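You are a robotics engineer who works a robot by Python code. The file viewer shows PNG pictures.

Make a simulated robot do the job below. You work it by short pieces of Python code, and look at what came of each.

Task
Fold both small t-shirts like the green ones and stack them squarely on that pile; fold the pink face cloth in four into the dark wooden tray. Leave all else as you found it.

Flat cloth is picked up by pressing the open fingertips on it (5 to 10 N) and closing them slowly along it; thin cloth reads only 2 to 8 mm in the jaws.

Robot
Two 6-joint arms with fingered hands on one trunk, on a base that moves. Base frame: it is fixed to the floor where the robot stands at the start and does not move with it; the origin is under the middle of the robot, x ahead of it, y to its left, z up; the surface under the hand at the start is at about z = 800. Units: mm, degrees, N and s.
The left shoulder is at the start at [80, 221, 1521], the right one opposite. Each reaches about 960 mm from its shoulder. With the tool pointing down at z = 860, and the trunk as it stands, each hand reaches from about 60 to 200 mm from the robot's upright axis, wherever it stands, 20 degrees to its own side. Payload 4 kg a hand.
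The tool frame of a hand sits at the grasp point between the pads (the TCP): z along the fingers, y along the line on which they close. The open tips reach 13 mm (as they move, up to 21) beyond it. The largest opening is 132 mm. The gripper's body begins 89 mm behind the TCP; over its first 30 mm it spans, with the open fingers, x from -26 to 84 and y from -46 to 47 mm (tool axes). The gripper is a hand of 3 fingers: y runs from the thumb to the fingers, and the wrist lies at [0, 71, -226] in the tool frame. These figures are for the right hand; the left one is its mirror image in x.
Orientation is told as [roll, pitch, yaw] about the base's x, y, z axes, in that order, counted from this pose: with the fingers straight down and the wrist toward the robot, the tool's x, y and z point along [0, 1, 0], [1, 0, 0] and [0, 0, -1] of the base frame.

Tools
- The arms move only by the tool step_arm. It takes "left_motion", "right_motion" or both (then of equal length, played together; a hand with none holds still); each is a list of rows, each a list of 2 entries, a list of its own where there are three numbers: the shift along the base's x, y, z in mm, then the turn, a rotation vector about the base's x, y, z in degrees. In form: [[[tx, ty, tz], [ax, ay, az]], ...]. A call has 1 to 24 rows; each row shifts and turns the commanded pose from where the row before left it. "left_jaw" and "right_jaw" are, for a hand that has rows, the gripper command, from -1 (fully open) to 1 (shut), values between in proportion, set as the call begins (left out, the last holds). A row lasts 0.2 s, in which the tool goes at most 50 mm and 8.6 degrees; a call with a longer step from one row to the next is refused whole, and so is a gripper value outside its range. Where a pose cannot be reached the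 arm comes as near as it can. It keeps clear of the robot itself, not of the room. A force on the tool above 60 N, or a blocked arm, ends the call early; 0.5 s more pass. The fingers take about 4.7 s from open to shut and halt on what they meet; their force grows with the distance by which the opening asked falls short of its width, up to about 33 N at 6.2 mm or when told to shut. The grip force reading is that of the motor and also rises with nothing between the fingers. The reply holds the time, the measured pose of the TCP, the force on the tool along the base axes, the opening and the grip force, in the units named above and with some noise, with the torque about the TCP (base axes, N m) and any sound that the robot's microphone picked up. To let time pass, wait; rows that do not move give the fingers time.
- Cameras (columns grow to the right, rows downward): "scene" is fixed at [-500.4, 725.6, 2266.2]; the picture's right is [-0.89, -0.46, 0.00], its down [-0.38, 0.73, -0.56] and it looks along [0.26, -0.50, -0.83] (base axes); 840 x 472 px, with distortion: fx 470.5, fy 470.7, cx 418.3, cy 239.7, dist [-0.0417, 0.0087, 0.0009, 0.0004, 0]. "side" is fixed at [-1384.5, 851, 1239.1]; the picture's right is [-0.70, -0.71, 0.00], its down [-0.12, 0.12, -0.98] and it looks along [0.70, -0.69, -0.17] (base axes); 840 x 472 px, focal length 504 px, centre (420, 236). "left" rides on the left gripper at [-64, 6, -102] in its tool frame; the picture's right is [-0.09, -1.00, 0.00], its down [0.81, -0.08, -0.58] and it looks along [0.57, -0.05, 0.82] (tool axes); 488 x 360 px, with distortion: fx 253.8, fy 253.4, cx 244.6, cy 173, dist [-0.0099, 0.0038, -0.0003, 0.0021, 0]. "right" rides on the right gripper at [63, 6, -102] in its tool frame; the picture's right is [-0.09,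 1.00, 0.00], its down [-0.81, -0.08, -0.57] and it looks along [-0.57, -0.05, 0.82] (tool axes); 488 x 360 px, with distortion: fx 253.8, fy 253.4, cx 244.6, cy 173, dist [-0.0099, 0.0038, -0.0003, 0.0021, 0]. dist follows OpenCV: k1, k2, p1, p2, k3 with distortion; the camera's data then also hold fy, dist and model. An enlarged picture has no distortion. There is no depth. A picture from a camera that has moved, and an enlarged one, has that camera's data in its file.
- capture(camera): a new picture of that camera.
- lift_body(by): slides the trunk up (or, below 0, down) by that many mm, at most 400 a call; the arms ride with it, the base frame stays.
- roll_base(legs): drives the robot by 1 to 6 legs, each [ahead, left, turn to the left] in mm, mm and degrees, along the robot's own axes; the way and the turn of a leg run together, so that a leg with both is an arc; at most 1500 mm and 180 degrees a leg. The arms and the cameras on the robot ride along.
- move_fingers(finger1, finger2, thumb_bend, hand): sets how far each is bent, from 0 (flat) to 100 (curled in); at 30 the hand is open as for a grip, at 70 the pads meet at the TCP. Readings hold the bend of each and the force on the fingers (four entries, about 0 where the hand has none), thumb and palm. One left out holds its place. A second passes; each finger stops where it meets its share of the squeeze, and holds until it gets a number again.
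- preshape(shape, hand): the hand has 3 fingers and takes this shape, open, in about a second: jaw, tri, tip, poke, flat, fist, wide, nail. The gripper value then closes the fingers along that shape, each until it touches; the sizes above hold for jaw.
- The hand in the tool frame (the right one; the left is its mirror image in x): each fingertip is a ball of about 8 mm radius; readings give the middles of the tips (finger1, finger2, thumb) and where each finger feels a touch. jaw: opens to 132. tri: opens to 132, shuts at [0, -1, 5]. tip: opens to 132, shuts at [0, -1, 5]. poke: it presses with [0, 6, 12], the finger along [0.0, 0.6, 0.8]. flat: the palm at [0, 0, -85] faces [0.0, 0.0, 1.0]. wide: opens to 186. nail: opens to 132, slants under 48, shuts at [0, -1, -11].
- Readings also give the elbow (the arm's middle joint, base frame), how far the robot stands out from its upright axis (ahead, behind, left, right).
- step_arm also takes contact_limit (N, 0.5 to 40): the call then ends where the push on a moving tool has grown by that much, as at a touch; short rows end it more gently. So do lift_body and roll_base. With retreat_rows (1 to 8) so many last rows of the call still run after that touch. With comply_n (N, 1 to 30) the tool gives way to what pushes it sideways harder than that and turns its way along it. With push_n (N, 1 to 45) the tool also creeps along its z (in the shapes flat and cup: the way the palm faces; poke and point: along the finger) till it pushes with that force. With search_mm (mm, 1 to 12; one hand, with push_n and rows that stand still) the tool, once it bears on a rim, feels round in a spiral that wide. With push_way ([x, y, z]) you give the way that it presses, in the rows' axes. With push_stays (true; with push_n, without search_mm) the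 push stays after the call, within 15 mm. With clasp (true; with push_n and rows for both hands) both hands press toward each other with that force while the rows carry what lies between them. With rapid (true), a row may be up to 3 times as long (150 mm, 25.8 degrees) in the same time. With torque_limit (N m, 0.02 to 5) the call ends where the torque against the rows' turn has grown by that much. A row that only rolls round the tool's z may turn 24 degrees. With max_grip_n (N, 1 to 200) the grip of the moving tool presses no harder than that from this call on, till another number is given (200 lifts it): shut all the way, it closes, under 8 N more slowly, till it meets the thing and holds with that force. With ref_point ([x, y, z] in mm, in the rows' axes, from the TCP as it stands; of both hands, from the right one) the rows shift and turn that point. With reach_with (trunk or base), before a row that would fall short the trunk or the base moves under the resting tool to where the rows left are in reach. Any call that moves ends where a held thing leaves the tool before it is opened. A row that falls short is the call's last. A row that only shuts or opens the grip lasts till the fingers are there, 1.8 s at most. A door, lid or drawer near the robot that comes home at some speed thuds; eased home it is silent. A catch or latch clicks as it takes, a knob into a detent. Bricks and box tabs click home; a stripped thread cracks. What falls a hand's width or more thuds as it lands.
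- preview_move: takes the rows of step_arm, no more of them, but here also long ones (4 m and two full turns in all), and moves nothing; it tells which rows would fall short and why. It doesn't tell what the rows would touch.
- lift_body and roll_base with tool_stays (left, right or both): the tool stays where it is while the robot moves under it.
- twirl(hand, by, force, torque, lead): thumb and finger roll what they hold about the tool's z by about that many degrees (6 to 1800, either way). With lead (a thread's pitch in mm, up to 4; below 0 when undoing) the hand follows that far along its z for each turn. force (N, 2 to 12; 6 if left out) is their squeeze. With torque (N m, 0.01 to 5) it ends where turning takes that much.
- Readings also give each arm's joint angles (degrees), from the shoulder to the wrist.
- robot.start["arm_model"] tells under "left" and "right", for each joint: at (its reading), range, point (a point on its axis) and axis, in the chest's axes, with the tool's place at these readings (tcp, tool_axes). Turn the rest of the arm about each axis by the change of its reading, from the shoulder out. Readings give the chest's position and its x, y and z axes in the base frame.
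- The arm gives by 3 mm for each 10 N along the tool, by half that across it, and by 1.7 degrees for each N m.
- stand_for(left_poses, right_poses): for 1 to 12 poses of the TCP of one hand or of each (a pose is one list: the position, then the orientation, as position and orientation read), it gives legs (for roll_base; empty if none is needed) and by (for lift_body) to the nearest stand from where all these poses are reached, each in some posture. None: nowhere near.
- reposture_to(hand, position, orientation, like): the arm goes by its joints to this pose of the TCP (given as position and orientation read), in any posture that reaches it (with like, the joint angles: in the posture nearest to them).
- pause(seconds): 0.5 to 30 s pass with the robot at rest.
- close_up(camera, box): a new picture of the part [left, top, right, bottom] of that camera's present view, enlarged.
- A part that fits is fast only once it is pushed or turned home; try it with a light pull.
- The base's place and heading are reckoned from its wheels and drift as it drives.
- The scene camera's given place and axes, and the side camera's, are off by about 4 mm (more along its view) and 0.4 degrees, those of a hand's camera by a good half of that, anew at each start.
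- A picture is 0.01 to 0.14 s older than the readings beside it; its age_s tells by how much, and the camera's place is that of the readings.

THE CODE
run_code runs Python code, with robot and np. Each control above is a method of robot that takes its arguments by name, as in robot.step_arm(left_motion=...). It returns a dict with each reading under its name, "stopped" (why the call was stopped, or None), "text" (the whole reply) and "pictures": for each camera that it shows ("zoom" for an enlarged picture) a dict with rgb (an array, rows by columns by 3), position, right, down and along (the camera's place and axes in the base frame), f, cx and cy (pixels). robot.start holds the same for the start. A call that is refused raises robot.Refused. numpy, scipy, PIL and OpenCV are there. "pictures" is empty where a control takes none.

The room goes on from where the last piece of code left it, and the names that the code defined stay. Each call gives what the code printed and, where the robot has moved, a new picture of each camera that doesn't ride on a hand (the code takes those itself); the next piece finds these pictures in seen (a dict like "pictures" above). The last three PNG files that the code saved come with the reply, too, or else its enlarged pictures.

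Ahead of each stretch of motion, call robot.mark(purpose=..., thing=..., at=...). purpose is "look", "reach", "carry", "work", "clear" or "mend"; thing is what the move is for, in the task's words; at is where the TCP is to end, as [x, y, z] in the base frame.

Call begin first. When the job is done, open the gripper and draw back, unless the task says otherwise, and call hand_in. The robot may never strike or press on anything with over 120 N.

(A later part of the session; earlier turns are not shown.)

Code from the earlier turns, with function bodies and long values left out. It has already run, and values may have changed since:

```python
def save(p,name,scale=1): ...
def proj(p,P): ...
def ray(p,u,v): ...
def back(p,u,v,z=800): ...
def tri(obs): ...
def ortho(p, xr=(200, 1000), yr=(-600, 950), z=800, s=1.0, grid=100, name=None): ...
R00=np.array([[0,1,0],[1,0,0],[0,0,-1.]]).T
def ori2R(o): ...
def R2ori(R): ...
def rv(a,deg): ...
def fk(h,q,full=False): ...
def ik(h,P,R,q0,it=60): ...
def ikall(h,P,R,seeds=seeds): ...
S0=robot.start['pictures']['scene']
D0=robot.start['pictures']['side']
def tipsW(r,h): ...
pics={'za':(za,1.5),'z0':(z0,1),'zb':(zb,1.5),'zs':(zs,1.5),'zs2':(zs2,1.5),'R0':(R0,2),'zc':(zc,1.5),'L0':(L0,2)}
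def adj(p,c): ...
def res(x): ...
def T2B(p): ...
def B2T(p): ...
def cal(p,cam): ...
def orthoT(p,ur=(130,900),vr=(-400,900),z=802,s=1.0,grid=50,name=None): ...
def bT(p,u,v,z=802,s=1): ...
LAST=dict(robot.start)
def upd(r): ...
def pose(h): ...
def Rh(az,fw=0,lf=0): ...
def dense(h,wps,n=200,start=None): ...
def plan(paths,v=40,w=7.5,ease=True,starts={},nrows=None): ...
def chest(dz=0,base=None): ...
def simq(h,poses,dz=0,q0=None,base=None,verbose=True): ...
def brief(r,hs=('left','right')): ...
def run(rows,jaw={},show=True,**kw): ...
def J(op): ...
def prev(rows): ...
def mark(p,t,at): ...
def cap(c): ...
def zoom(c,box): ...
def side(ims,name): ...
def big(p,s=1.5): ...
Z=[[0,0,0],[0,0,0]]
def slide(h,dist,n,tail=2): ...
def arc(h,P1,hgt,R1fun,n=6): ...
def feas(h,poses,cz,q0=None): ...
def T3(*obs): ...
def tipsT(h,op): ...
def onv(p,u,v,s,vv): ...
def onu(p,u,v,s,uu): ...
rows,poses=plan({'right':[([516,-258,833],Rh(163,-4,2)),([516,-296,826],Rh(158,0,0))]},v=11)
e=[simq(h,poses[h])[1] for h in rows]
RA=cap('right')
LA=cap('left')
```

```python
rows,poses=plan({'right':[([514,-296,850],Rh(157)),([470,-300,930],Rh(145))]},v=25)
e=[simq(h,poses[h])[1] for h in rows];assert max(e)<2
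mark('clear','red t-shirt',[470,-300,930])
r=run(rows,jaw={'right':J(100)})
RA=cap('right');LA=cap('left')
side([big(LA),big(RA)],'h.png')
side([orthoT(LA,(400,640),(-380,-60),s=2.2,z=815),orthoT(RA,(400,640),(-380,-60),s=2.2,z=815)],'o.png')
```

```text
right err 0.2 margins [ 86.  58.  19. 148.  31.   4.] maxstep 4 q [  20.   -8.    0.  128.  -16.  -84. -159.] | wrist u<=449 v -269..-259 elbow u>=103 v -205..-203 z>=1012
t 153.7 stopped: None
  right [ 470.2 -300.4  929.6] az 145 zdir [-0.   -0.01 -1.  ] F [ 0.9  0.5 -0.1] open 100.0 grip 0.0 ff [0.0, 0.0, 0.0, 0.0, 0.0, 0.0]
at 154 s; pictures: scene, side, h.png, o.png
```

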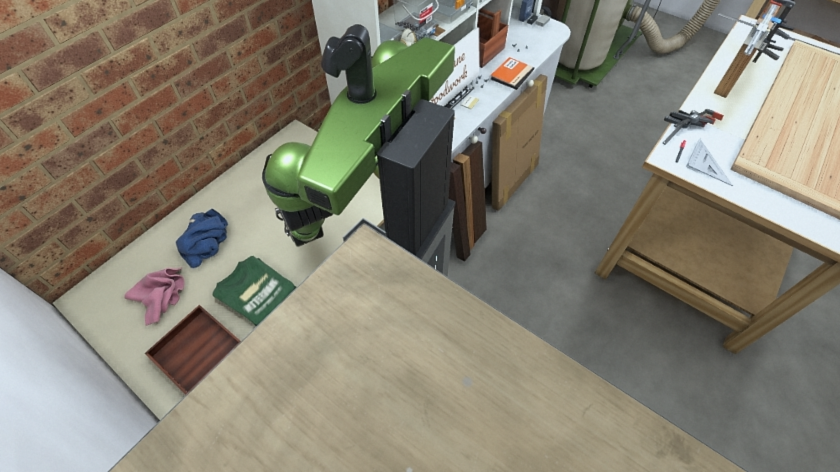

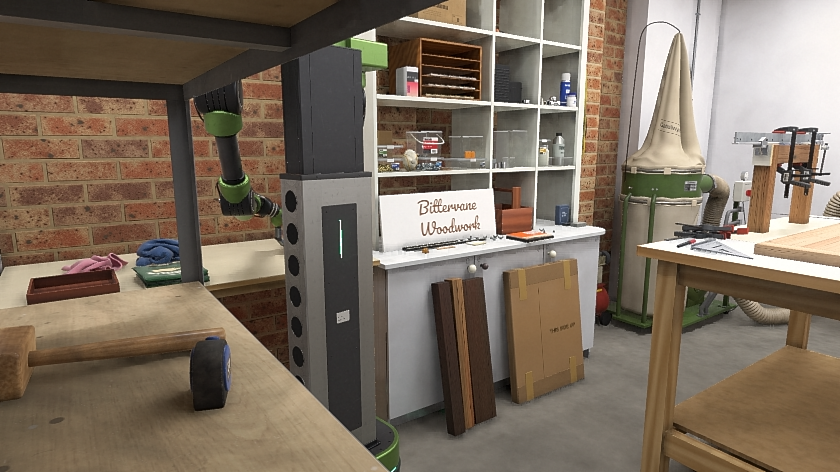

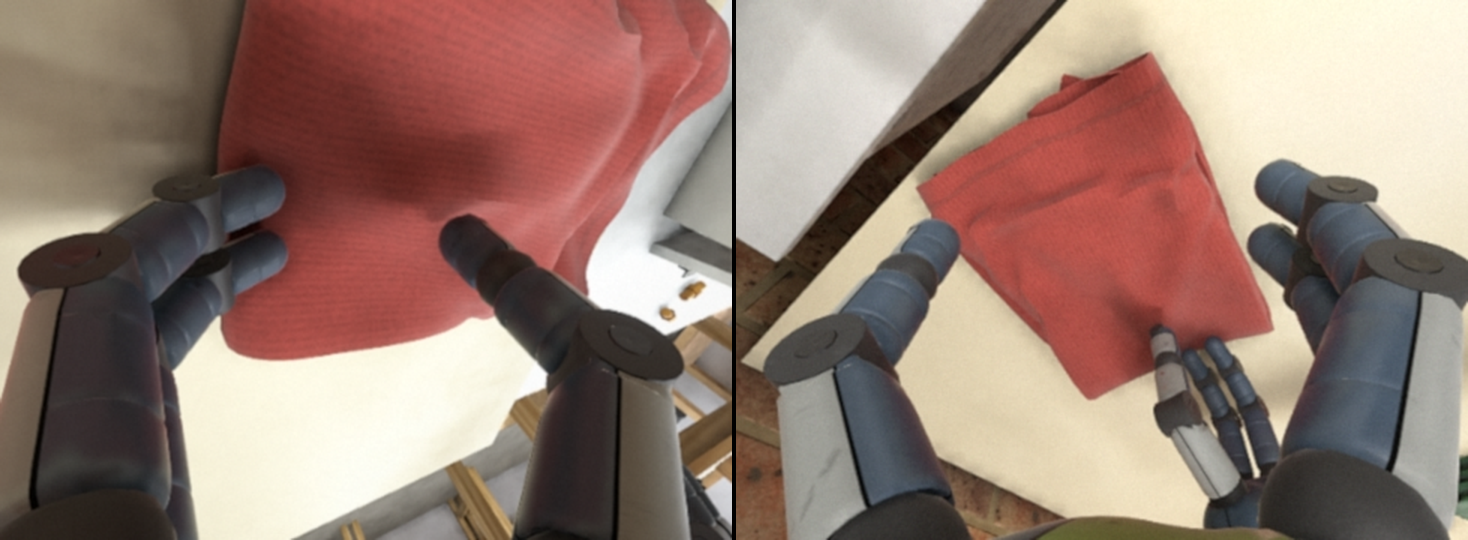

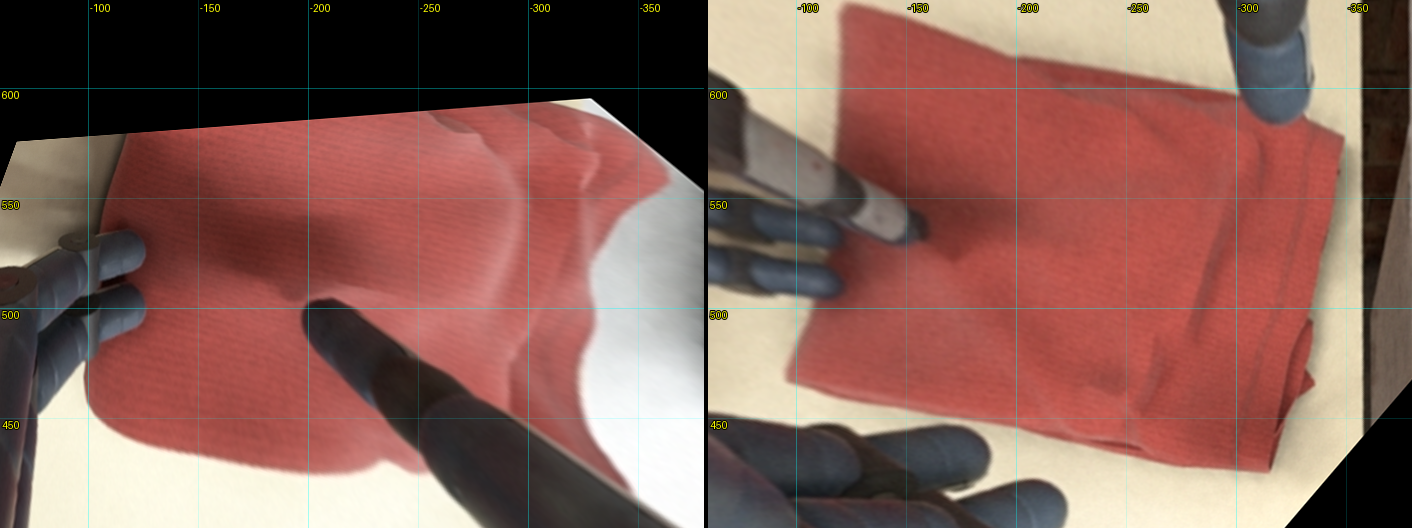

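```python
def Rg2(az,tilt):
    "yaw az, then tips lean by tilt toward the fingers' side (tilt>0: thumb low)"
    return rv([0,0,1],az)@rv([0,1,0],-tilt)@R00
G=(np.array([548,-135,822.]),Rg2(81,-30))
r1,p1=plan({'left':[([553,-100,870],Rg2(83,-30)),([556,-92,821],Rg2(81,-30)),G,([550,-120,870],Rg2(81,-15))]});q,_,_=simq('left',p1['left'])
s2={'left':(np.array([550,-120,1060.]),Rg2(81,-15))}
for tl in(25,35):
  for th in (35,45,55):
    wp=[([530,20,1075],rv([0,1,0],-12)@Rg2(55,0)),([480,220,1075],rv([0,1,0],-tl)@Rg2(22,0)),([405,366,1060],Rg2(3,tl)),([340,363,1010],Rg2(3,tl+3)),([275,361,935],Rg2(3,(tl+th)/2)),([240,360,870],Rg2(3,th)),([190,358,865],Rg2(3,th))]
    r2,p2=plan({'left':wp},starts=s2);print(tl,th,end=' ');simq('left',p2['left'],dz=190,q0=q)
```

```text
left err 0.3 margins [74. 89. 38. 91. 35. 72.] maxstep 13 q [-33.  33.   0.  60.  54. -80. 100.] | wrist u<=581 v 5..79 elbow u>=222 v 138..167 z>=1069
25 35 left err 95.5 margins [ 60.  35.  31. 112.   0.  73.] maxstep 13 q [ 47. -31.   0. 102.  -4. -74. -53.] | wrist u<=567 v 11..363 elbow u>=-59 v 93..245 z>=1203
25 45 left err 95.5 margins [ 46.  33.  31. 112.   0.  73.] maxstep 13 q [ 61. -33.   0.  99.   5. -65. -70.] | wrist u<=567 v 11..363 elbow u>=-65 v 68..245 z>=1203
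25 55 left err 95.0 margins [ 31.  34.  31. 112.   0.  73.] maxstep 17 q [ 76. -32.   0.  95.  17. -62. -91.] | wrist u<=567 v 11..363 elbow u>=-67 v 63..245 z>=1203
35 35 left err 18.4 margins [ 60.  35.  28. 112.   0.  74.] maxstep 12 q [ 47. -31.   0. 102.  -4. -74. -53.] | wrist u<=567 v 11..362 elbow u>=-63 v 93..234 z>=1203
35 45 left err 18.4 margins [ 46.  33.  28. 112.   0.  74.] maxstep 12 q [ 61. -33.   0.  99.   5. -65. -70.] | wrist u<=567 v 11..362 elbow u>=-68 v 68..234 z>=1203
35 55 left err 18.4 margins [ 31.  34.  28. 112.   0.  74.] maxstep 16 q [ 76. -32.   0.  95.  17. -62. -91.] | wrist u<=567 v 11..362 elbow u>=-71 v 63..234 z>=1203
at 154 s; pictures: none, as the robot has not moved
```

```python
mark('reach','red t-shirt',[549,-125,823])
d81=np.array([np.cos(np.radians(81)),np.sin(np.radians(81)),0])
RS=Rg2(81,-30)
fo=(tipsT('left',50)@RS.T)[:2].mean(0);print('finger offset',fo.round(1))
Pf=np.array([548,-107,0])+d81*20;Pf[2]=808.5
PS=Pf-fo;print(PS)
rows,poses=plan({'left':[([530,-125,862],Rg2(86,-27)),(PS+[0,4,22],RS),(PS,RS)],'right':[([500,-280,880],Rh(149)),([512,-272,850],Rh(150)),([512,-272,828],Rh(150))]},v=18)
e=[simq(h,poses[h])[1] for h in rows];assert max(e)<2
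r=run(rows,jaw={'right':J(72)})
r=run({'right':[Z]*8},push_n=4)
RA=cap('right');LA=cap('left')
side([big(LA),big(RA)],'h.png');print(B2T(tipsW(LAST,'left').T).T.round(1))
```

```text
finger offset [  4.   25.4 -20.5]
[ 547.10897657 -112.62570056  828.99352448]
left err 0.4 margins [73. 90. 43. 92. 35. 72.] maxstep 7 q [-28.  33.   0.  45.  72. -78.  82.] | wrist u<=574 v 16..62 elbow u>=209 v 154..162 z>=1063
right err 0.4 margins [ 88.  59.  20. 147.  32.  14.] maxstep 3 q [  15.   -6.    0.  110.  -17.  -67. -154.] | wrist u<=450 v -255..-236 elbow u>=105 v -205..-203 z>=1012
t 156.2 stopped: None
  left [ 546.5 -111.7  828.5] az 81 zdir [-0.08 -0.49 -0.87] F [-1.3  0.1 -0.6] open 49.2 grip 0.0 ff [0.1, 0.3, 0.0, 0.0, 0.1, 0.0]
  right [ 511.4 -271.1  829. ] az 150 zdir [-0.  0. -1.] F [0.9 0.3 1.9] open 71.5 grip 0.1 ff [0.1, 0.0, 0.0, 0.0, 0.1, 0.1]
t 158.5 stopped: None
  right [ 511.  -270.9  825.8] az 150 zdir [-0.  0. -1.] F [0.6 0.5 2.1] open 71.8 grip 0.1 ff [0.0, 0.0, 0.0, 0.0, 0.0, 0.0]
[[ 562.3  -87.5  807.3]
 [ 539.4  -84.6  807.6]
 [ 541.9 -142.4  841.7]]
at 159 s; pictures: scene, side, h.png
```

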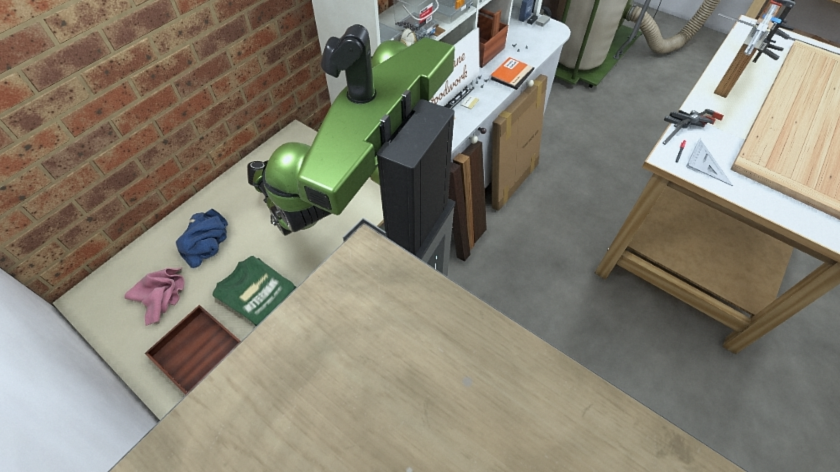

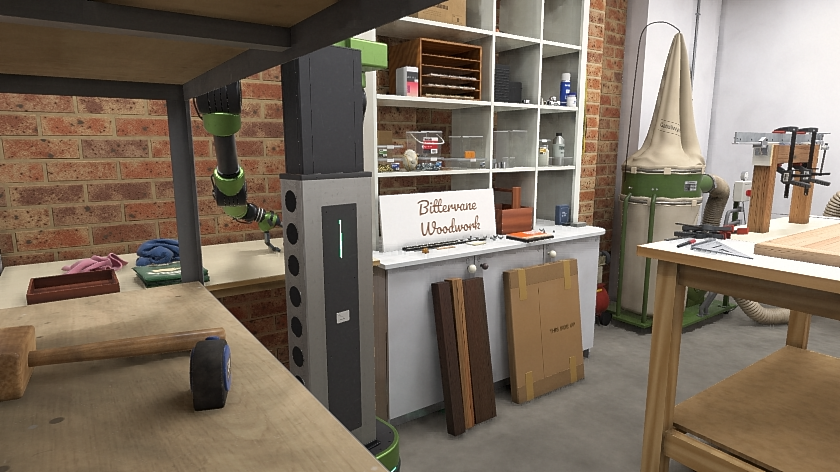

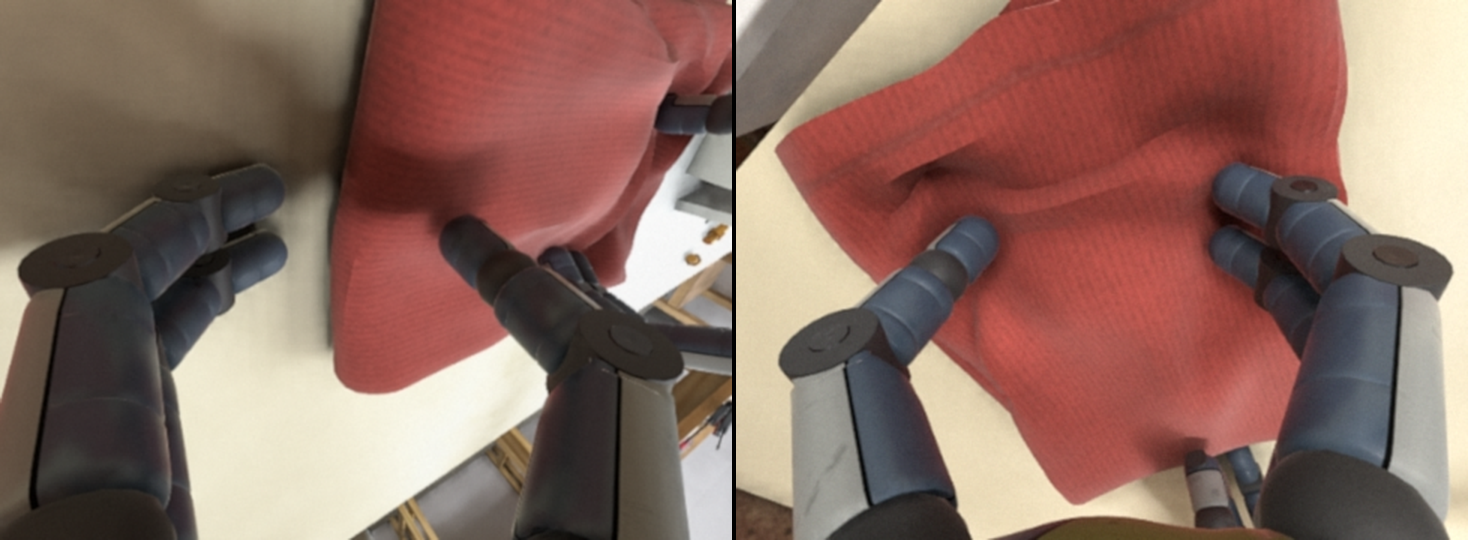

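```python
P=pose('left')[0]-d81*45+[0,0,0.3]
rows,poses=plan({'left':[(P,RS)]},v=7);assert simq('left',poses['left'])[1]<2
r=run(rows)
RA=cap('right');LA=cap('left')
side([big(LA),big(RA)],'h.png');print(B2T(tipsW(LAST,'left').T).T.round(1))
```

```text
left err 0.2 margins [75. 89. 40. 91. 37. 90.] maxstep 2 q [-32.  35.   0.  42.  73. -73.  81.] | wrist u<=572 v 15..56 elbow u>=260 v 137..157 z>=1094
t 161.4 stopped: None
  left [ 540.1 -156.5  828.7] az 81 zdir [-0.08 -0.5  -0.87] F [-1.3  1.2 -1. ] open 49.6 grip 0.0 ff [0.1, 0.0, 0.1, 0.0, 0.0, 0.0]
[[ 556.1 -132.6  807.6]
 [ 533.2 -129.5  807.7]
 [ 535.  -187.1  842.2]]
at 162 s; pictures: scene, side, h.png
```

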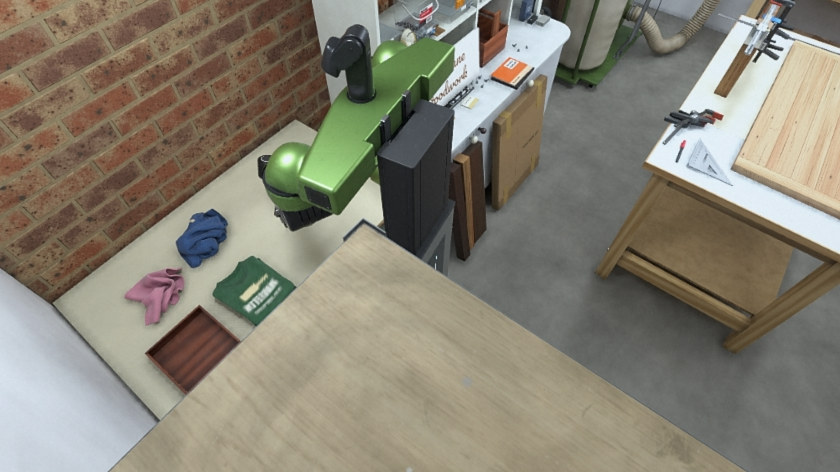

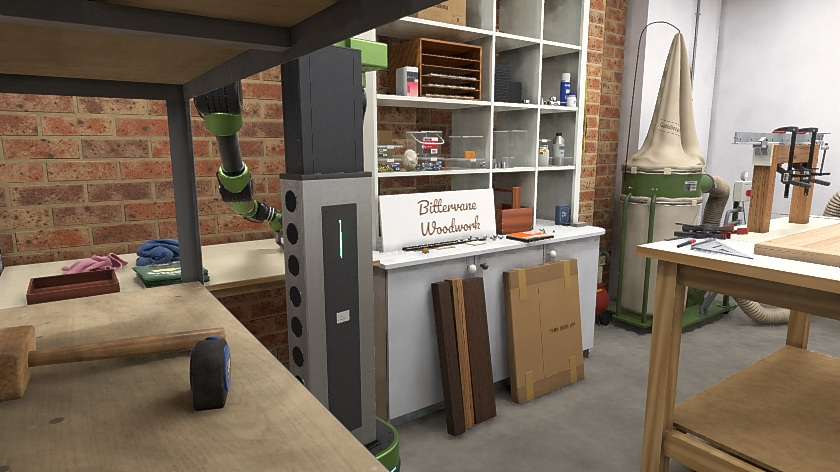

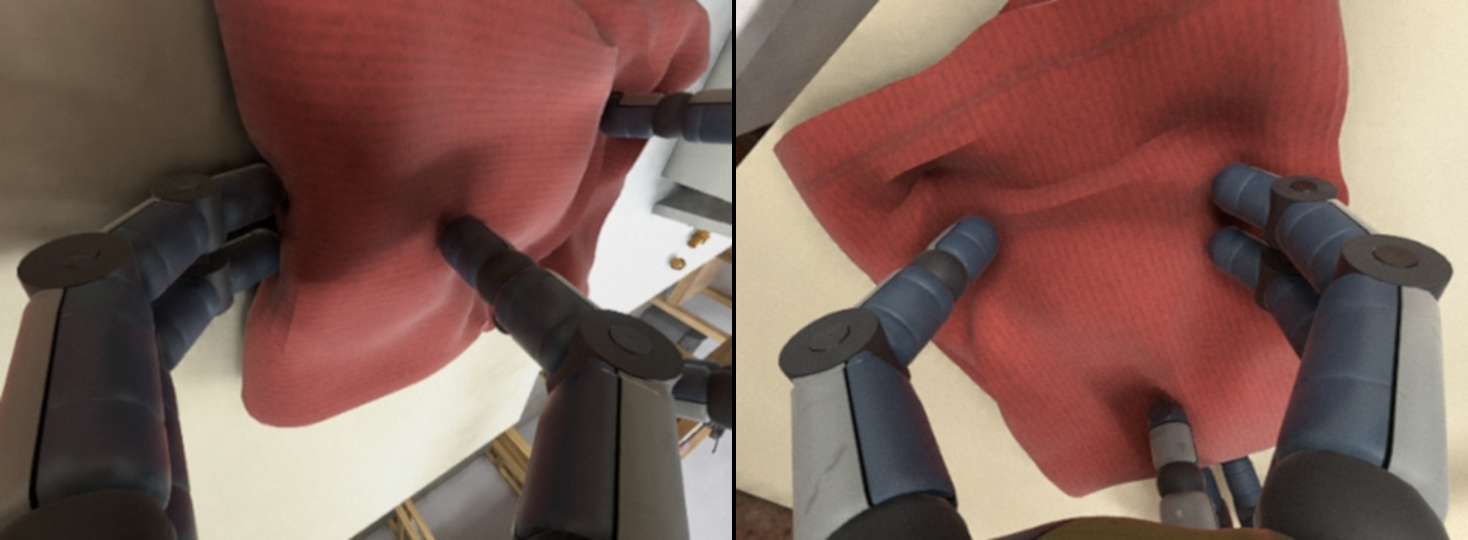

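```python
P=pose('left')[0]+d81*10+[0,0,-7]
rows,poses=plan({'left':[(P,RS)]},nrows=8,ease=False)
r=run({'left':rows['left']+[Z]*3},jaw={'left':1})
RA=cap('right');LA=cap('left')
side([big(LA),big(RA)],'h.png');print(B2T(tipsW(LAST,'left').T).T.round(1))
```

```text
t 164.5 stopped: None
  left [ 541.1 -147.4  822.1] az 81 zdir [-0.08 -0.5  -0.86] F [-2.  -0.7  1.1] open 0.0 grip 33.3 ff [0.0, 0.0, 0.0, 0.0, 0.0, 0.0]
[[ 552.9 -149.1  815.2]
 [ 529.1 -144.6  816.1]
 [ 538.9 -163.2  825.8]]
at 165 s; pictures: scene, side, h.png
```

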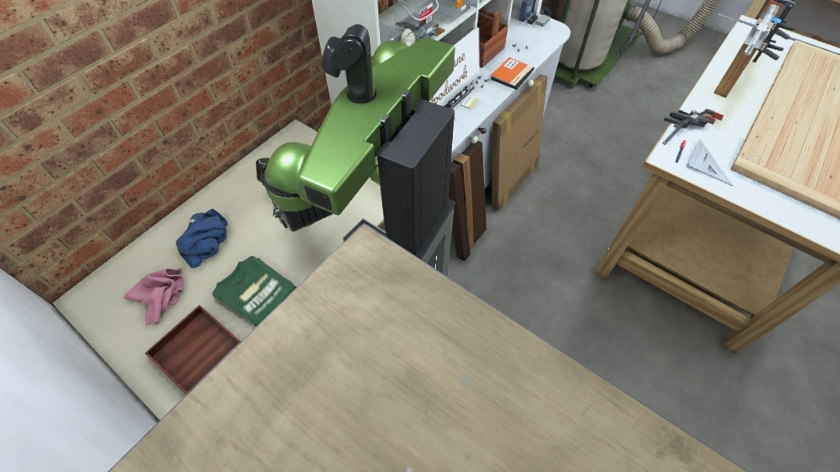

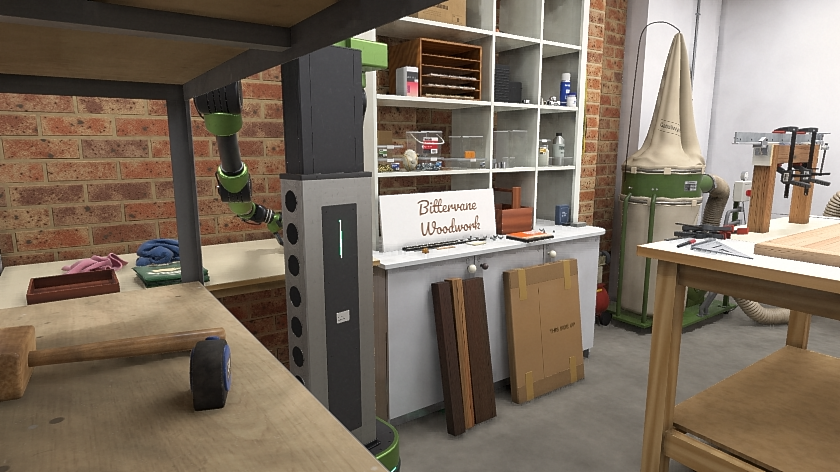

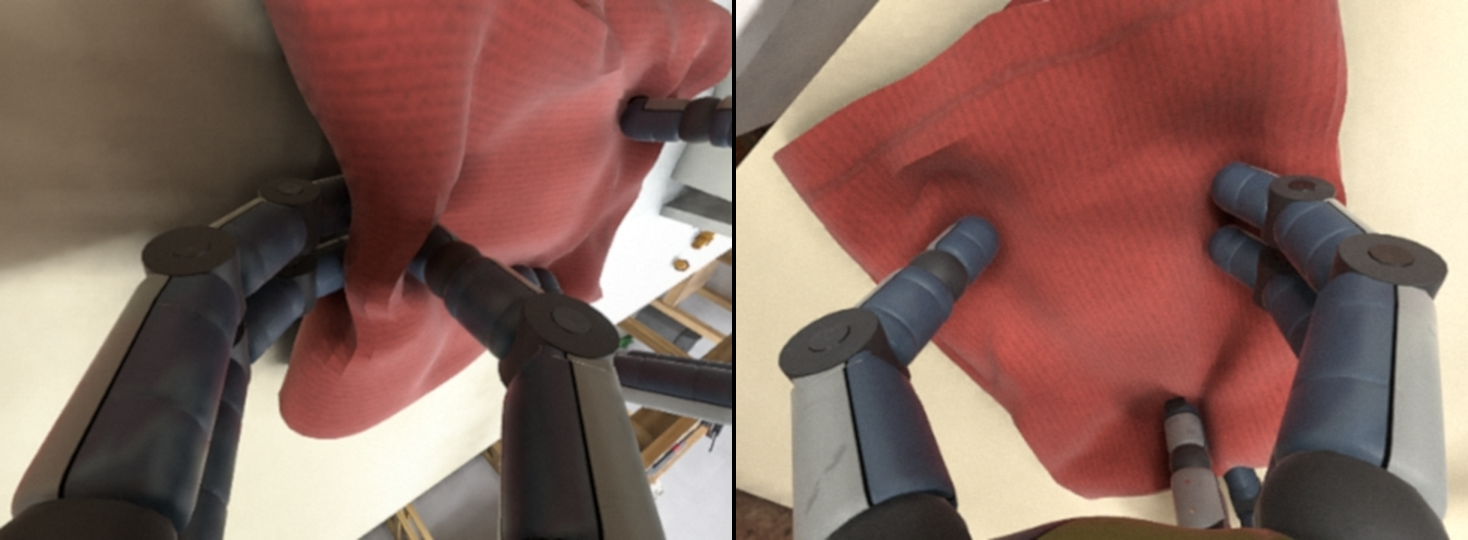

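```python
mark('carry','red t-shirt',[240,360,868])
rows,poses=plan({'right':[([508,-275,860],Rh(150)),([490,-295,900],Rh(148))],'left':[([541,-147,826],RS),([545,-130,866],Rg2(81,-18))]},v=18)
e=[simq(h,poses[h])[1] for h in rows];assert max(e)<2
r=run(rows)
r=upd(robot.lift_body(by=190));brief(r)
RA=cap('right');LA=cap('left')
side([big(LA),big(RA)],'h.png');save(zoom('side',[220,170,320,270]),'s.png',1.3)
```

```text
right err 0.4 margins [ 88.  59.  25. 147.  37.  13.] maxstep 3 q [  19.   -7.    0.  122.  -15.  -78. -159.] | wrist u<=450 v -257..-236 elbow u>=109 v -205..-204 z>=1012
left err 0.5 margins [74. 89. 38. 91. 36. 74.] maxstep 6 q [-33.  32.   0.  58.  57. -79.  98.] | wrist u<=568 v 5..25 elbow u>=251 v 138..140 z>=1092
t 166.8 stopped: None
  right [ 489.8 -295.1  899. ] az 148 zdir [ 0.  0. -1.] F [ 0.7  0.4 -0.3] open 71.8 grip 0.0 ff [0.1, 0.1, 0.0, 0.0, 0.0, 0.0]
  left [ 545.6 -129.7  865.3] az 81 zdir [-0.05 -0.31 -0.95] F [-0.5  0.1 -1.8] open 0.0 grip 32.3 ff [0.0, 0.1, 0.1, 0.1, 0.1, 0.0]
t 169.6 stopped: None
  left [ 545.8 -129.6 1054.8] az 81 zdir [-0.05 -0.31 -0.95] F [-0.8  0.3 -1.5] open 0.0 grip 33.0 ff [0.0, 0.1, 0.0, 0.0, 0.0, 0.0]
  right [ 489.9 -295.5 1088.1] az 148 zdir [ 0.  0. -1.] F [ 0.7 -0.3 -0.1] open 71.8 grip 0.0 ff [0.0, 0.0, 0.0, 0.0, 0.0, 0.0]
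at 170 s; pictures: scene, side, h.png, s.png
```

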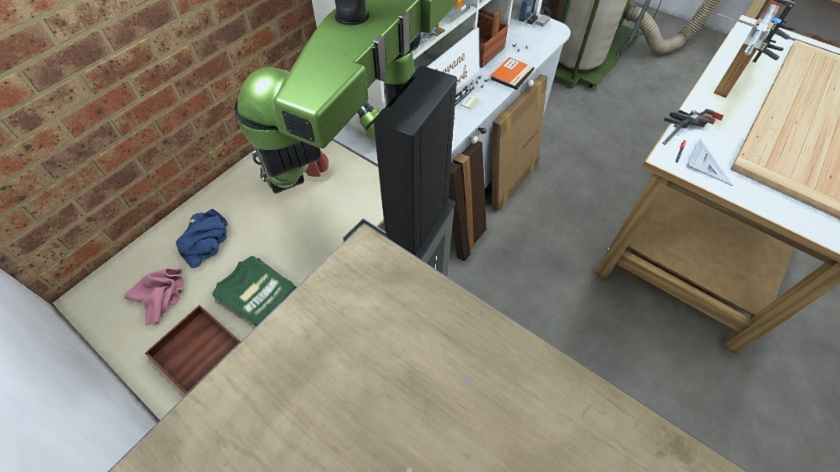

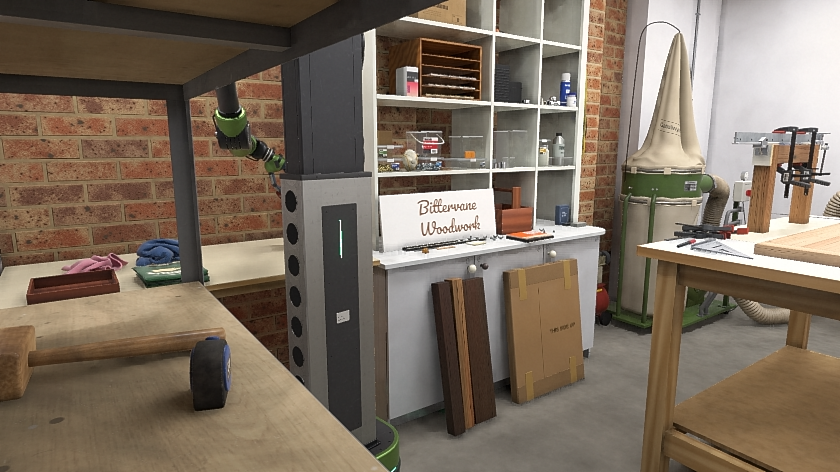

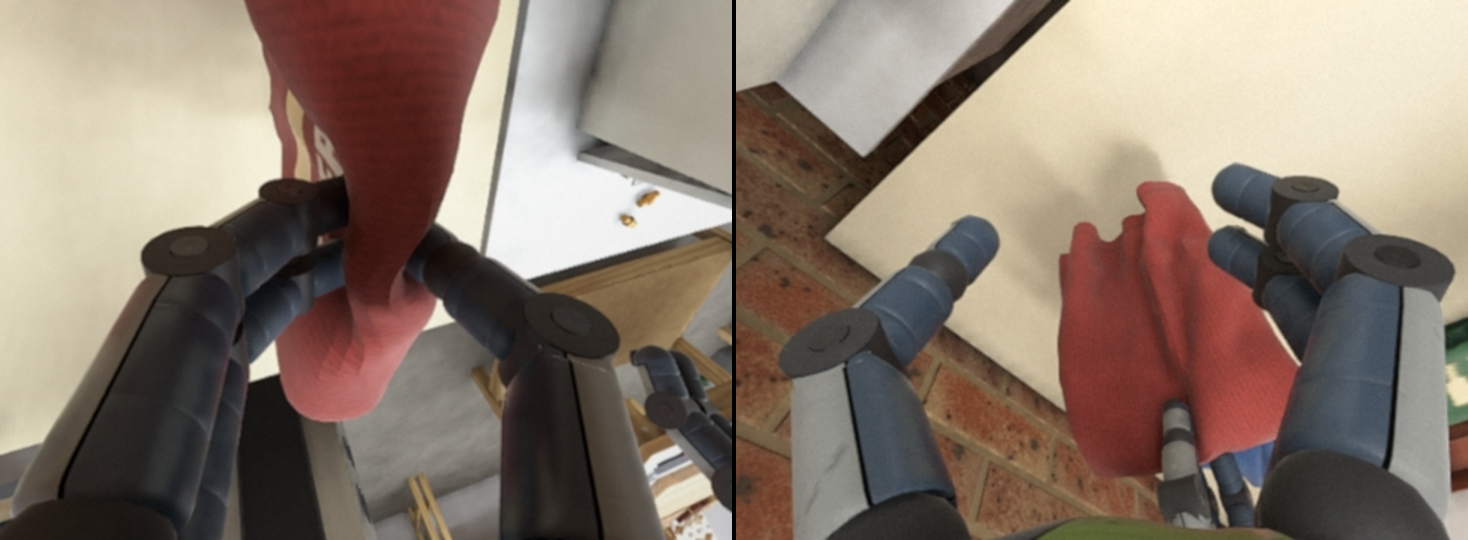

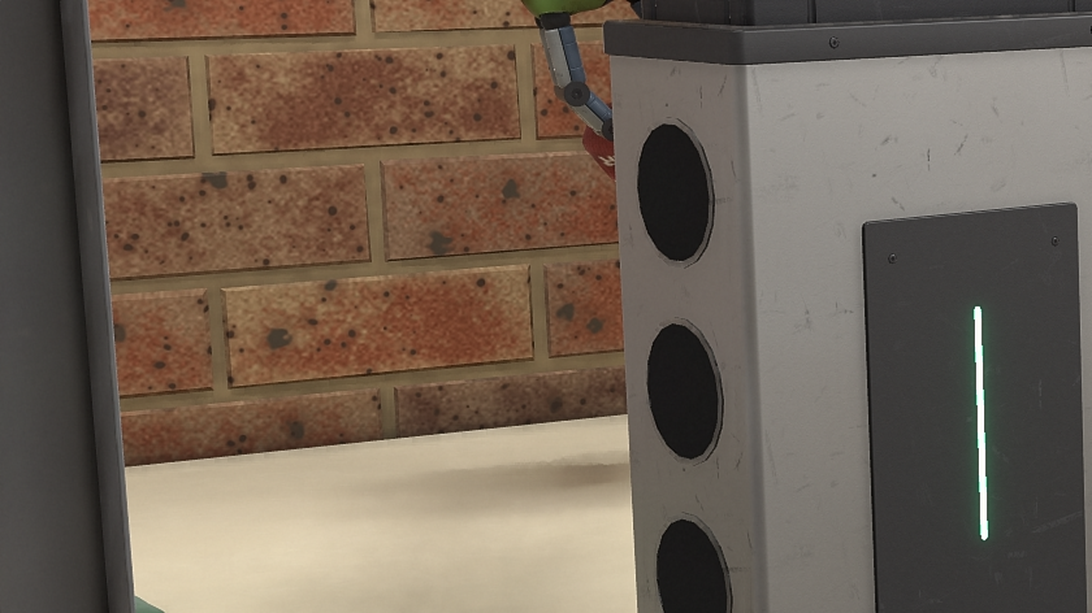

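```python
wp=[([530,20,1068],rv([0,1,0],-15)@Rg2(57,-5)),([480,210,1072],rv([0,1,0],-38)@Rg2(25,0)),([400,366,1062],Rg2(3,45))]
rows,poses=plan({'left':wp},v=35,w=6);q,e,_=simq('left',poses['left']);assert e<2
wp2=[([340,363,1010],Rg2(3,45)),([275,361,935],Rg2(3,47)),([240,360,870],Rg2(3,50)),([190,358,865],Rg2(3,50))]
r2,p2=plan({'left':wp2},starts={'left':poses['left'][-1]});simq('left',p2['left'],q0=q)
r=run(rows)
r=upd(robot.pause(seconds=0.8))
LA=cap('left');sA=zoom('side',[110,170,250,300]);cA=zoom('scene',[170,180,330,340])
side([big(LA),sA],'h.png');save(cA,'c.png',1.2)
```

```text
left err 0.3 margins [ 75.  52.  26. 108.   4.  75.] maxstep 10 q [  18.  -14.    0.  121.    2. -102.  -24.] | wrist u<=565 v 13..360 elbow u>=-9 v 143..229 z>=1203
left err 0.1 margins [ 38.  34.  26. 153.  15.  91.] maxstep 13 q [ 69. -32.   0.  97.  11. -63. -81.] | wrist u<=275 v 351..359 elbow u>=-70 v 63..195 z>=1210
t 175.1 stopped: None
  left [ 399.6  366.9 1063.2] az 3 zdir [ 0.71  0.04 -0.71] F [-0.3 -0.1 -1.5] open 0.6 grip 33.1 ff [0.0, 0.1, 0.0, 0.0, 0.0, 0.1]
at 176 s; pictures: scene, side, h.png, c.png
```

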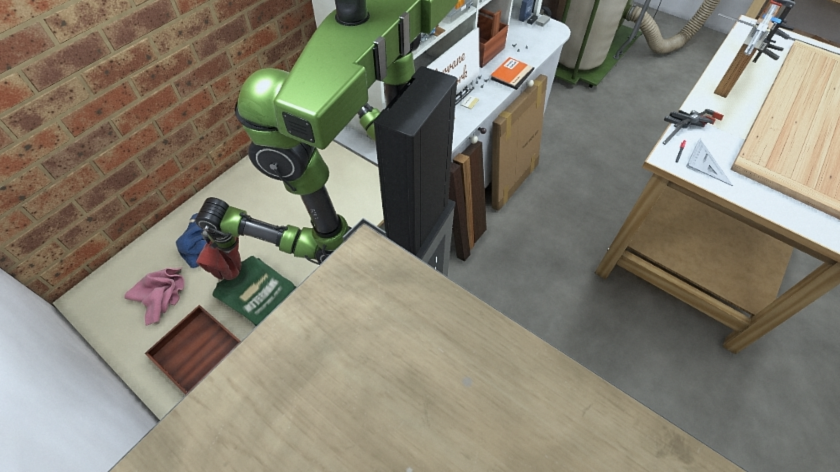

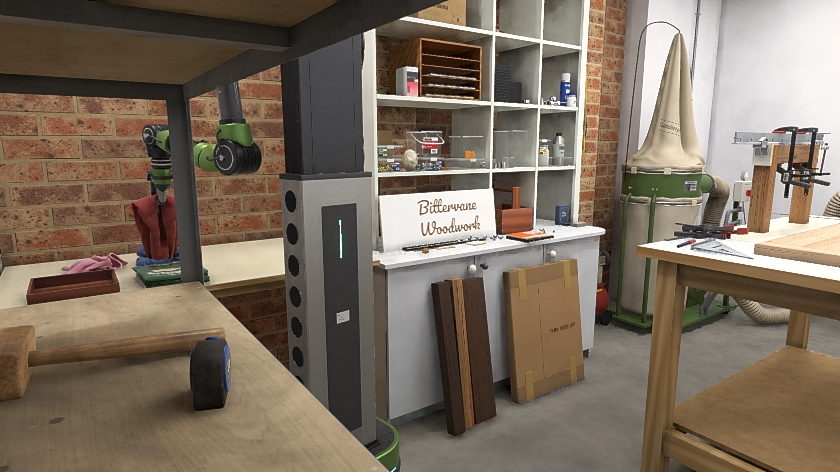

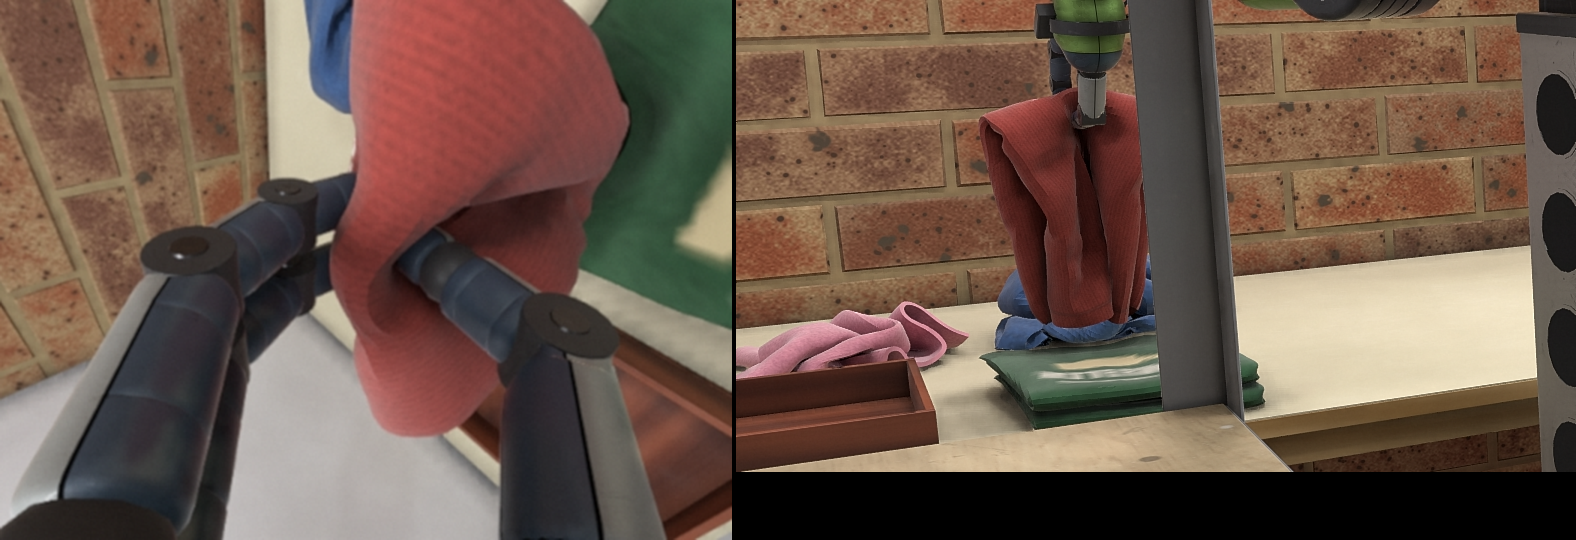

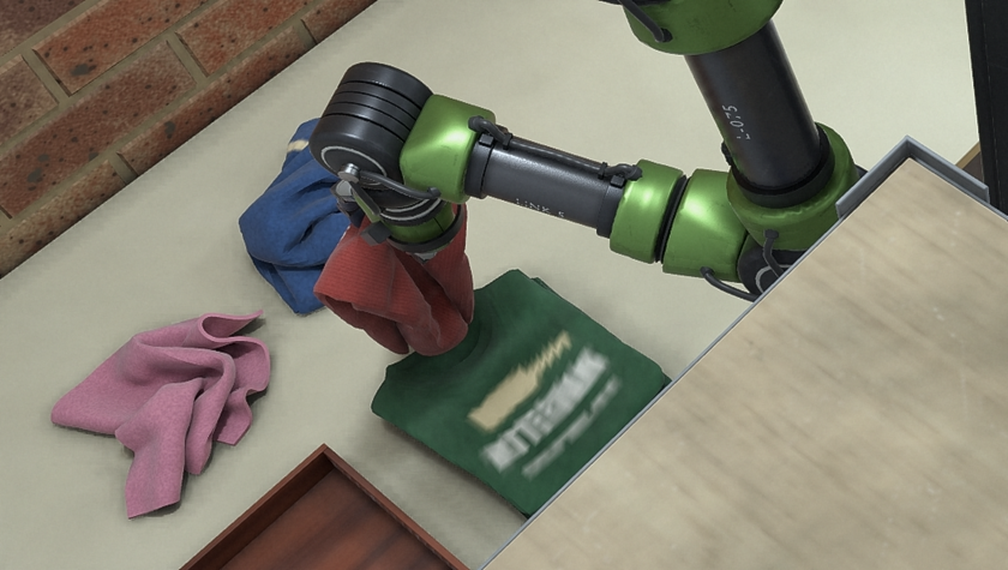

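```python
SC=cal(S0,'scene');DC=cal(D0,'side')
zaC2=cal(pics['za'][0],'scene');zbC=cal(pics['zb'][0],'side')
best=[]
for z in range(1650,1950,25):
    P=back(zaC2,888/1.5,463/1.5,z)
    e=[(proj(zbC,[P[0],P[1],zz])*1.5).round() for zz in(950,1100)]
    print(z,B2T(P).round(),e)
print('bottom',T3((sA,1080-736,326,1),(cA,432,356,1.2)))
print('left top corner',T3((sA,980-736,120,1),(cA,314,288,1.2)))
# cabinet and boards on the right
for n,a,b in[('counter corner',(372,163),(385,264)),('counter far',(570,30),(605,230)),('board foot',(462,259),(449,436)),('board foot2',(485,230),(496,417)),('carton foot',(497,210),(519,403)),('carton foot 2',(540,160),(584,378))]:
    print(n,T3((SC,*a,1),(DC,*b,1)))
print(LAST['stands out'],LAST['robot x, y, heading'])
```

```text
1650 [-257.  313. 1650.] [array([799., 529.]), array([775., 195.])]
1675 [-271.  326. 1675.] [array([777., 539.]), array([753., 201.])]
1700 [-286.  339. 1700.] [array([755., 550.]), array([729., 206.])]
1725 [-300.  351. 1725.] [array([732., 561.]), array([705., 212.])]
1750 [-315.  364. 1750.] [array([708., 572.]), array([680., 217.])]
1775 [-330.  377. 1775.] [array([683., 584.]), array([654., 223.])]
1800 [-344.  390. 1800.] [array([658., 596.]), array([628., 230.])]
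1825 [-359.  402. 1825.] [array([631., 609.]), array([600., 236.])]
1850 [-374.  415. 1850.] [array([604., 622.]), array([572., 243.])]
1875 [-388.  428. 1875.] [array([575., 636.]), array([542., 250.])]
1900 [-403.  441. 1900.] [array([546., 650.]), array([511., 257.])]
1925 [-418.  453. 1925.] [array([515., 664.]), array([479., 264.])]
bottom (array([397.7, 389.3, 854.1]), [[-7.3, 1.4], [4.2, -3.6]])
left top corner (array([ 386.6,  448.3, 1056.4]), [[0.8, -0.0], [-0.6, 0.5]])
counter corner (array([ 473.5, -499.1,  688. ]), [[10.3, -6.1], [-11.6, 3.8]])
counter far (array([  228. , -1865.6,   767. ]), [[0.0, -0.0], [-0.1, 0.1]])
board foot (array([ 7.000e+01, -6.439e+02,  5.000e-01]), [[-1.3, 0.9], [1.8, -0.8]])
board foot2 (array([  76.9, -912. ,   -6.1]), [[0.4, -0.3], [-0.6, 0.3]])
carton foot (array([   98.5, -1080.7,     1.9]), [[0.7, -0.4], [-1.0, 0.5]])
carton foot 2 (array([  108.8, -1609.5,   -10.1]), [[-1.5, 0.8], [1.8, -0.8]])
[490.0, 290.0, 350.0, 440.0] [-2.0, 0.1, 0.0]
at 176 s; pictures: none, as the robot has not moved
```

```python
def feasB(h,poses,b,cz,q0=None,ret=False):
    "b=(u,v,heading) in table frame"
    Rb=rv([0,0,1],b[2]);c=np.array([b[0],b[1],cz])+Rb@[7,0,0]
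    P,R=poses[0]
    sols=ikall(h,Rb.T@(np.array(P,float)-c),Rb.T@R,[[0,20,0,80,a,-70,bb] for a,bb in((-40,-100),(40,100),(0,0))]) if q0 is None else [(np.array(q0,float),0)]
    best=None;info=None
    for q,_ in sols:
        if q[5]>0: continue
        mm=999;ok=True;E=[];mj=0
        for P,R in poses:
            qn,e,m=ik(h,Rb.T@(np.array(P,float)-c),Rb.T@R,q);q=qn
            m[2]=min(q[3]-26,140-q[3])
            if e>1.5: ok=False;break
            mm=min(mm,m.min(),abs(q[5])-12);E.append(Rb@fk(h,q,True)[2][2]+c)
        if ok and(best is None or mm>best):best=mm;info=(q.round(),np.array(E).min(0).round(),np.array(E).max(0).round())
    return (best,info) if ret else best
def laypath(sgn,spl=18):
    return [([u,362+sgn*62,z],rv([0,0,1],-sgn*spl)@Rg2(3,t)) for u,z,t in[(400,1060,50),(340,1010,50),(275,935,55),(215,865,65),(150,865,65)]]
for b in[(0,0,10),(-150,50,0),(-150,50,20),(-250,50,0),(-250,50,20),(-30,200,0),(-30,330,0)]:
    for cz in(1450,1520,1580):
        print(b,cz,feasB('left',laypath(1),b,cz,ret=True),feasB('right',laypath(-1),b,cz,ret=True))
```

```text
(0, 0, 10) 1450 (None, None) (np.float64(0.7742700409643817), (array([-97.,  13.,   0.,  71., -25., -83.,  88.]), array([  84.,  -96., 1089.]), array([ 177.,  -41., 1116.])))
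(0, 0, 10) 1520 (np.float64(4.470995655652146), (array([  95.,  -17.,    0.,   92.,   21.,  -88., -123.]), array([   8.,  144., 1144.]), array([  62.,  232., 1155.]))) (np.float64(10.186064870748012), (array([-97.,  18.,   0.,  52., -26., -70.,  95.]), array([  76.,  -93., 1160.]), array([ 170.,  -59., 1176.])))
(0, 0, 10) 1580 (np.float64(12.28019725572706), (array([  95.,  -13.,    0.,   77.,   22.,  -78., -127.]), array([   7.,  153., 1204.]), array([  55.,  221., 1213.]))) (np.float64(-13.873990092212441), (array([-97.,  34.,   0.,  12., -33., -49., 109.]), array([  50.,  -81., 1225.]), array([ 167.,   26., 1290.])))
(-150, 50, 0) 1450 (None, None) (np.float64(8.61622357393712), (array([-82.,   5.,   0.,  82., -22., -76.,  65.]), array([ -58.,  -99., 1081.]), array([  75.,    2., 1148.])))
(-150, 50, 0) 1520 (np.float64(7.4574793420017045), (array([ 76., -23.,   0.,  96.,  26., -75., -99.]), array([-114.,  162., 1144.]), array([ -10.,  301., 1160.]))) (np.float64(18.818121067772182), (array([-82.,   9.,   0.,  65., -24., -64.,  70.]), array([ -55.,  -78., 1155.]), array([  66.,   -9., 1208.])))
(-150, 50, 0) 1580 (np.float64(17.328276956577653), (array([  76.,  -19.,    0.,   82.,   27.,  -66., -103.]), array([-107.,  189., 1204.]), array([ -22.,  295., 1213.]))) (np.float64(13.525218465857428), (array([-83.,  15.,   0.,  45., -28., -51.,  78.]), array([ -50.,  -44., 1229.]), array([  63.,  -12., 1265.])))
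(-150, 50, 20) 1450 (np.float64(0.27913947772928793), (array([ 35., -23.,   0., 108.,  24., -77., -74.]), array([-213.,  193., 1074.]), array([  -8.,  342., 1105.]))) (np.float64(1.7034530057233042), (array([-73.,  -2.,   0.,  90., -24., -80.,  74.]), array([   2., -103., 1074.]), array([  99.,    3., 1111.])))
(-150, 50, 20) 1520 (np.float64(11.048673814011053), (array([ 35., -20.,   0.,  94.,  25., -67., -79.]), array([-201.,  208., 1144.]), array([ -30.,  333., 1166.]))) (np.float64(12.331428067194523), (array([-73.,   1.,   0.,  74., -25., -69.,  79.]), array([ 1.000e+00, -8.400e+01,  1.146e+03]), array([  86.,  -15., 1171.])))
(-150, 50, 20) 1580 (np.float64(20.548854140541167), (array([ 35., -16.,   0.,  80.,  28., -58., -84.]), array([-185.,  231., 1204.]), array([ -40.,  329., 1222.]))) (np.float64(21.78534219244267), (array([-73.,   6.,   0.,  57., -28., -58.,  86.]), array([  -0.,  -64., 1210.]), array([  80.,  -23., 1227.])))
(-250, 50, 0) 1450 (np.float64(1.8897826214882798), (array([ 53., -20.,   0., 106.,  24., -78., -72.]), array([-221.,  198., 1074.]), array([ -11.,  336., 1115.]))) (np.float64(17.81762621987434), (array([-69.,   9.,   0.,  76., -19., -70.,  53.]), array([-133.,  -79., 1087.]), array([  35.,   21., 1199.])))
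(-250, 50, 0) 1520 (np.float64(12.438273792378553), (array([ 53., -17.,   0.,  92.,  25., -67., -77.]), array([-210.,  213., 1144.]), array([ -31.,  328., 1175.]))) (np.float64(25.16021279134833), (array([-69.,  13.,   0.,  59., -22., -57.,  58.]), array([-124.,  -57., 1164.]), array([  31.,   18., 1263.])))
(-250, 50, 0) 1580 (np.float64(21.863237303422068), (array([ 53., -12.,   0.,  77.,  27., -58., -82.]), array([-194.,  235., 1204.]), array([ -39.,  324., 1231.]))) (None, None)
(-250, 50, 20) 1450 (np.float64(8.583460284726954), (array([ 19., -13.,   0., 100.,  21., -73., -57.]), array([-284.,  256., 1074.]), array([ -33.,  355., 1150.]))) (np.float64(7.881822156175446), (array([-57.,  -0.,   0.,  88., -21., -74.,  60.]), array([ -89.,  -94., 1075.]), array([  54.,   24., 1142.])))
(-250, 50, 20) 1520 (np.float64(18.78305005699748), (array([ 19., -10.,   0.,  86.,  23., -62., -62.]), array([-270.,  267., 1145.]), array([ -47.,  351., 1210.]))) (np.float64(18.121476725924055), (array([-57.,   3.,   0.,  73., -23., -63.,  65.]), array([ -84.,  -76., 1148.]), array([  43.,   13., 1201.])))
(-250, 50, 20) 1580 (np.float64(28.36230387566465), (array([ 19.,  -6.,   0.,  71.,  25., -52., -67.]), array([-248.,  285., 1204.]), array([ -50.,  350., 1267.]))) (np.float64(23.431647022465327), (array([-57.,   8.,   0.,  55., -26., -51.,  71.]), array([ -77.,  -42., 1214.]), array([  40.,    9., 1258.])))
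(-30, 200, 0) 1450 (None, None) (None, None)
(-30, 200, 0) 1520 (None, None) (np.float64(2.671311217699767), (array([-104.,  -14.,    0.,   90.,  -26.,  -74.,   90.]), array([  34.,  -83., 1144.]), array([  74.,    4., 1149.])))
(-30, 200, 0) 1580 (None, None) (np.float64(2.6221926607091604), (array([-104.,  -10.,    0.,   75.,  -27.,  -65.,   95.]), array([  37.,  -69., 1204.]), array([  64.,   -7., 1207.])))
(-30, 330, 0) 1450 (None, None) (None, None)
(-30, 330, 0) 1520 (None, None) (None, None)
(-30, 330, 0) 1580 (None, None) (None, None)
at 176 s; pictures: none, as the robot has not moved
```

```python
wp=[([428,367,1052],Rg2(3,46)),([380,365,1032],Rg2(3,46)),([330,363,1010],Rg2(3,47)),([290,362,978],Rg2(3,49)),([257,361,938],Rg2(3,52)),([236,360,895],Rg2(3,55)),([230,360,870],Rg2(3,56))]
rows,poses=plan({'left':wp},v=22);q,e,_=simq('left',poses['left']);assert e<2
prev(rows)
r=run(rows)
LA=cap('left');sA=zoom('side',[110,220,230,300]);cA=zoom('scene',[190,230,320,340])
side([big(LA),sA],'h.png');save(cA,'c.png',1.2)
```

```text
left err 0.3 margins [ 47.  33.  27. 147.  13.  97.] maxstep 6 q [ 60. -31.   0.  95.  17. -59. -75.] | wrist u<=314 v 352..360 elbow u>=-76 v 74..216 z>=1205
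left hand would fall short: row 7, 8, 9, 10, 11, 12, 13, 14, 15, 16 (row 7: the arm would meet the robot's body; short by 5.0 mm and 0.0 degrees; another posture of the arm reaches the last pose; with reach_with the robot looks for a place from which the rows are in reach)
left fingertips at the last pose, as now bent (base frame): [[295.0, 301.0, 871.0], [297.0, 325.0, 872.0], [284.0, 314.0, 857.0]]
t 179.9 stopped: None
  left [ 335.5  362.2 1013.5] az 3 zdir [ 0.73  0.04 -0.68] F [-0.6  0.5 -1.4] open 0.6 grip 32.8 ff [0.1, 0.2, 0.0, 0.0, 0.1, 0.0]
  ! left hand out of reach, approached as far as the arm can: row 7 (row 7: the arm would meet the robot's body; short by 5.0 mm and 0.0 degrees)
at 180 s; pictures: scene, side, h.png, c.png
```

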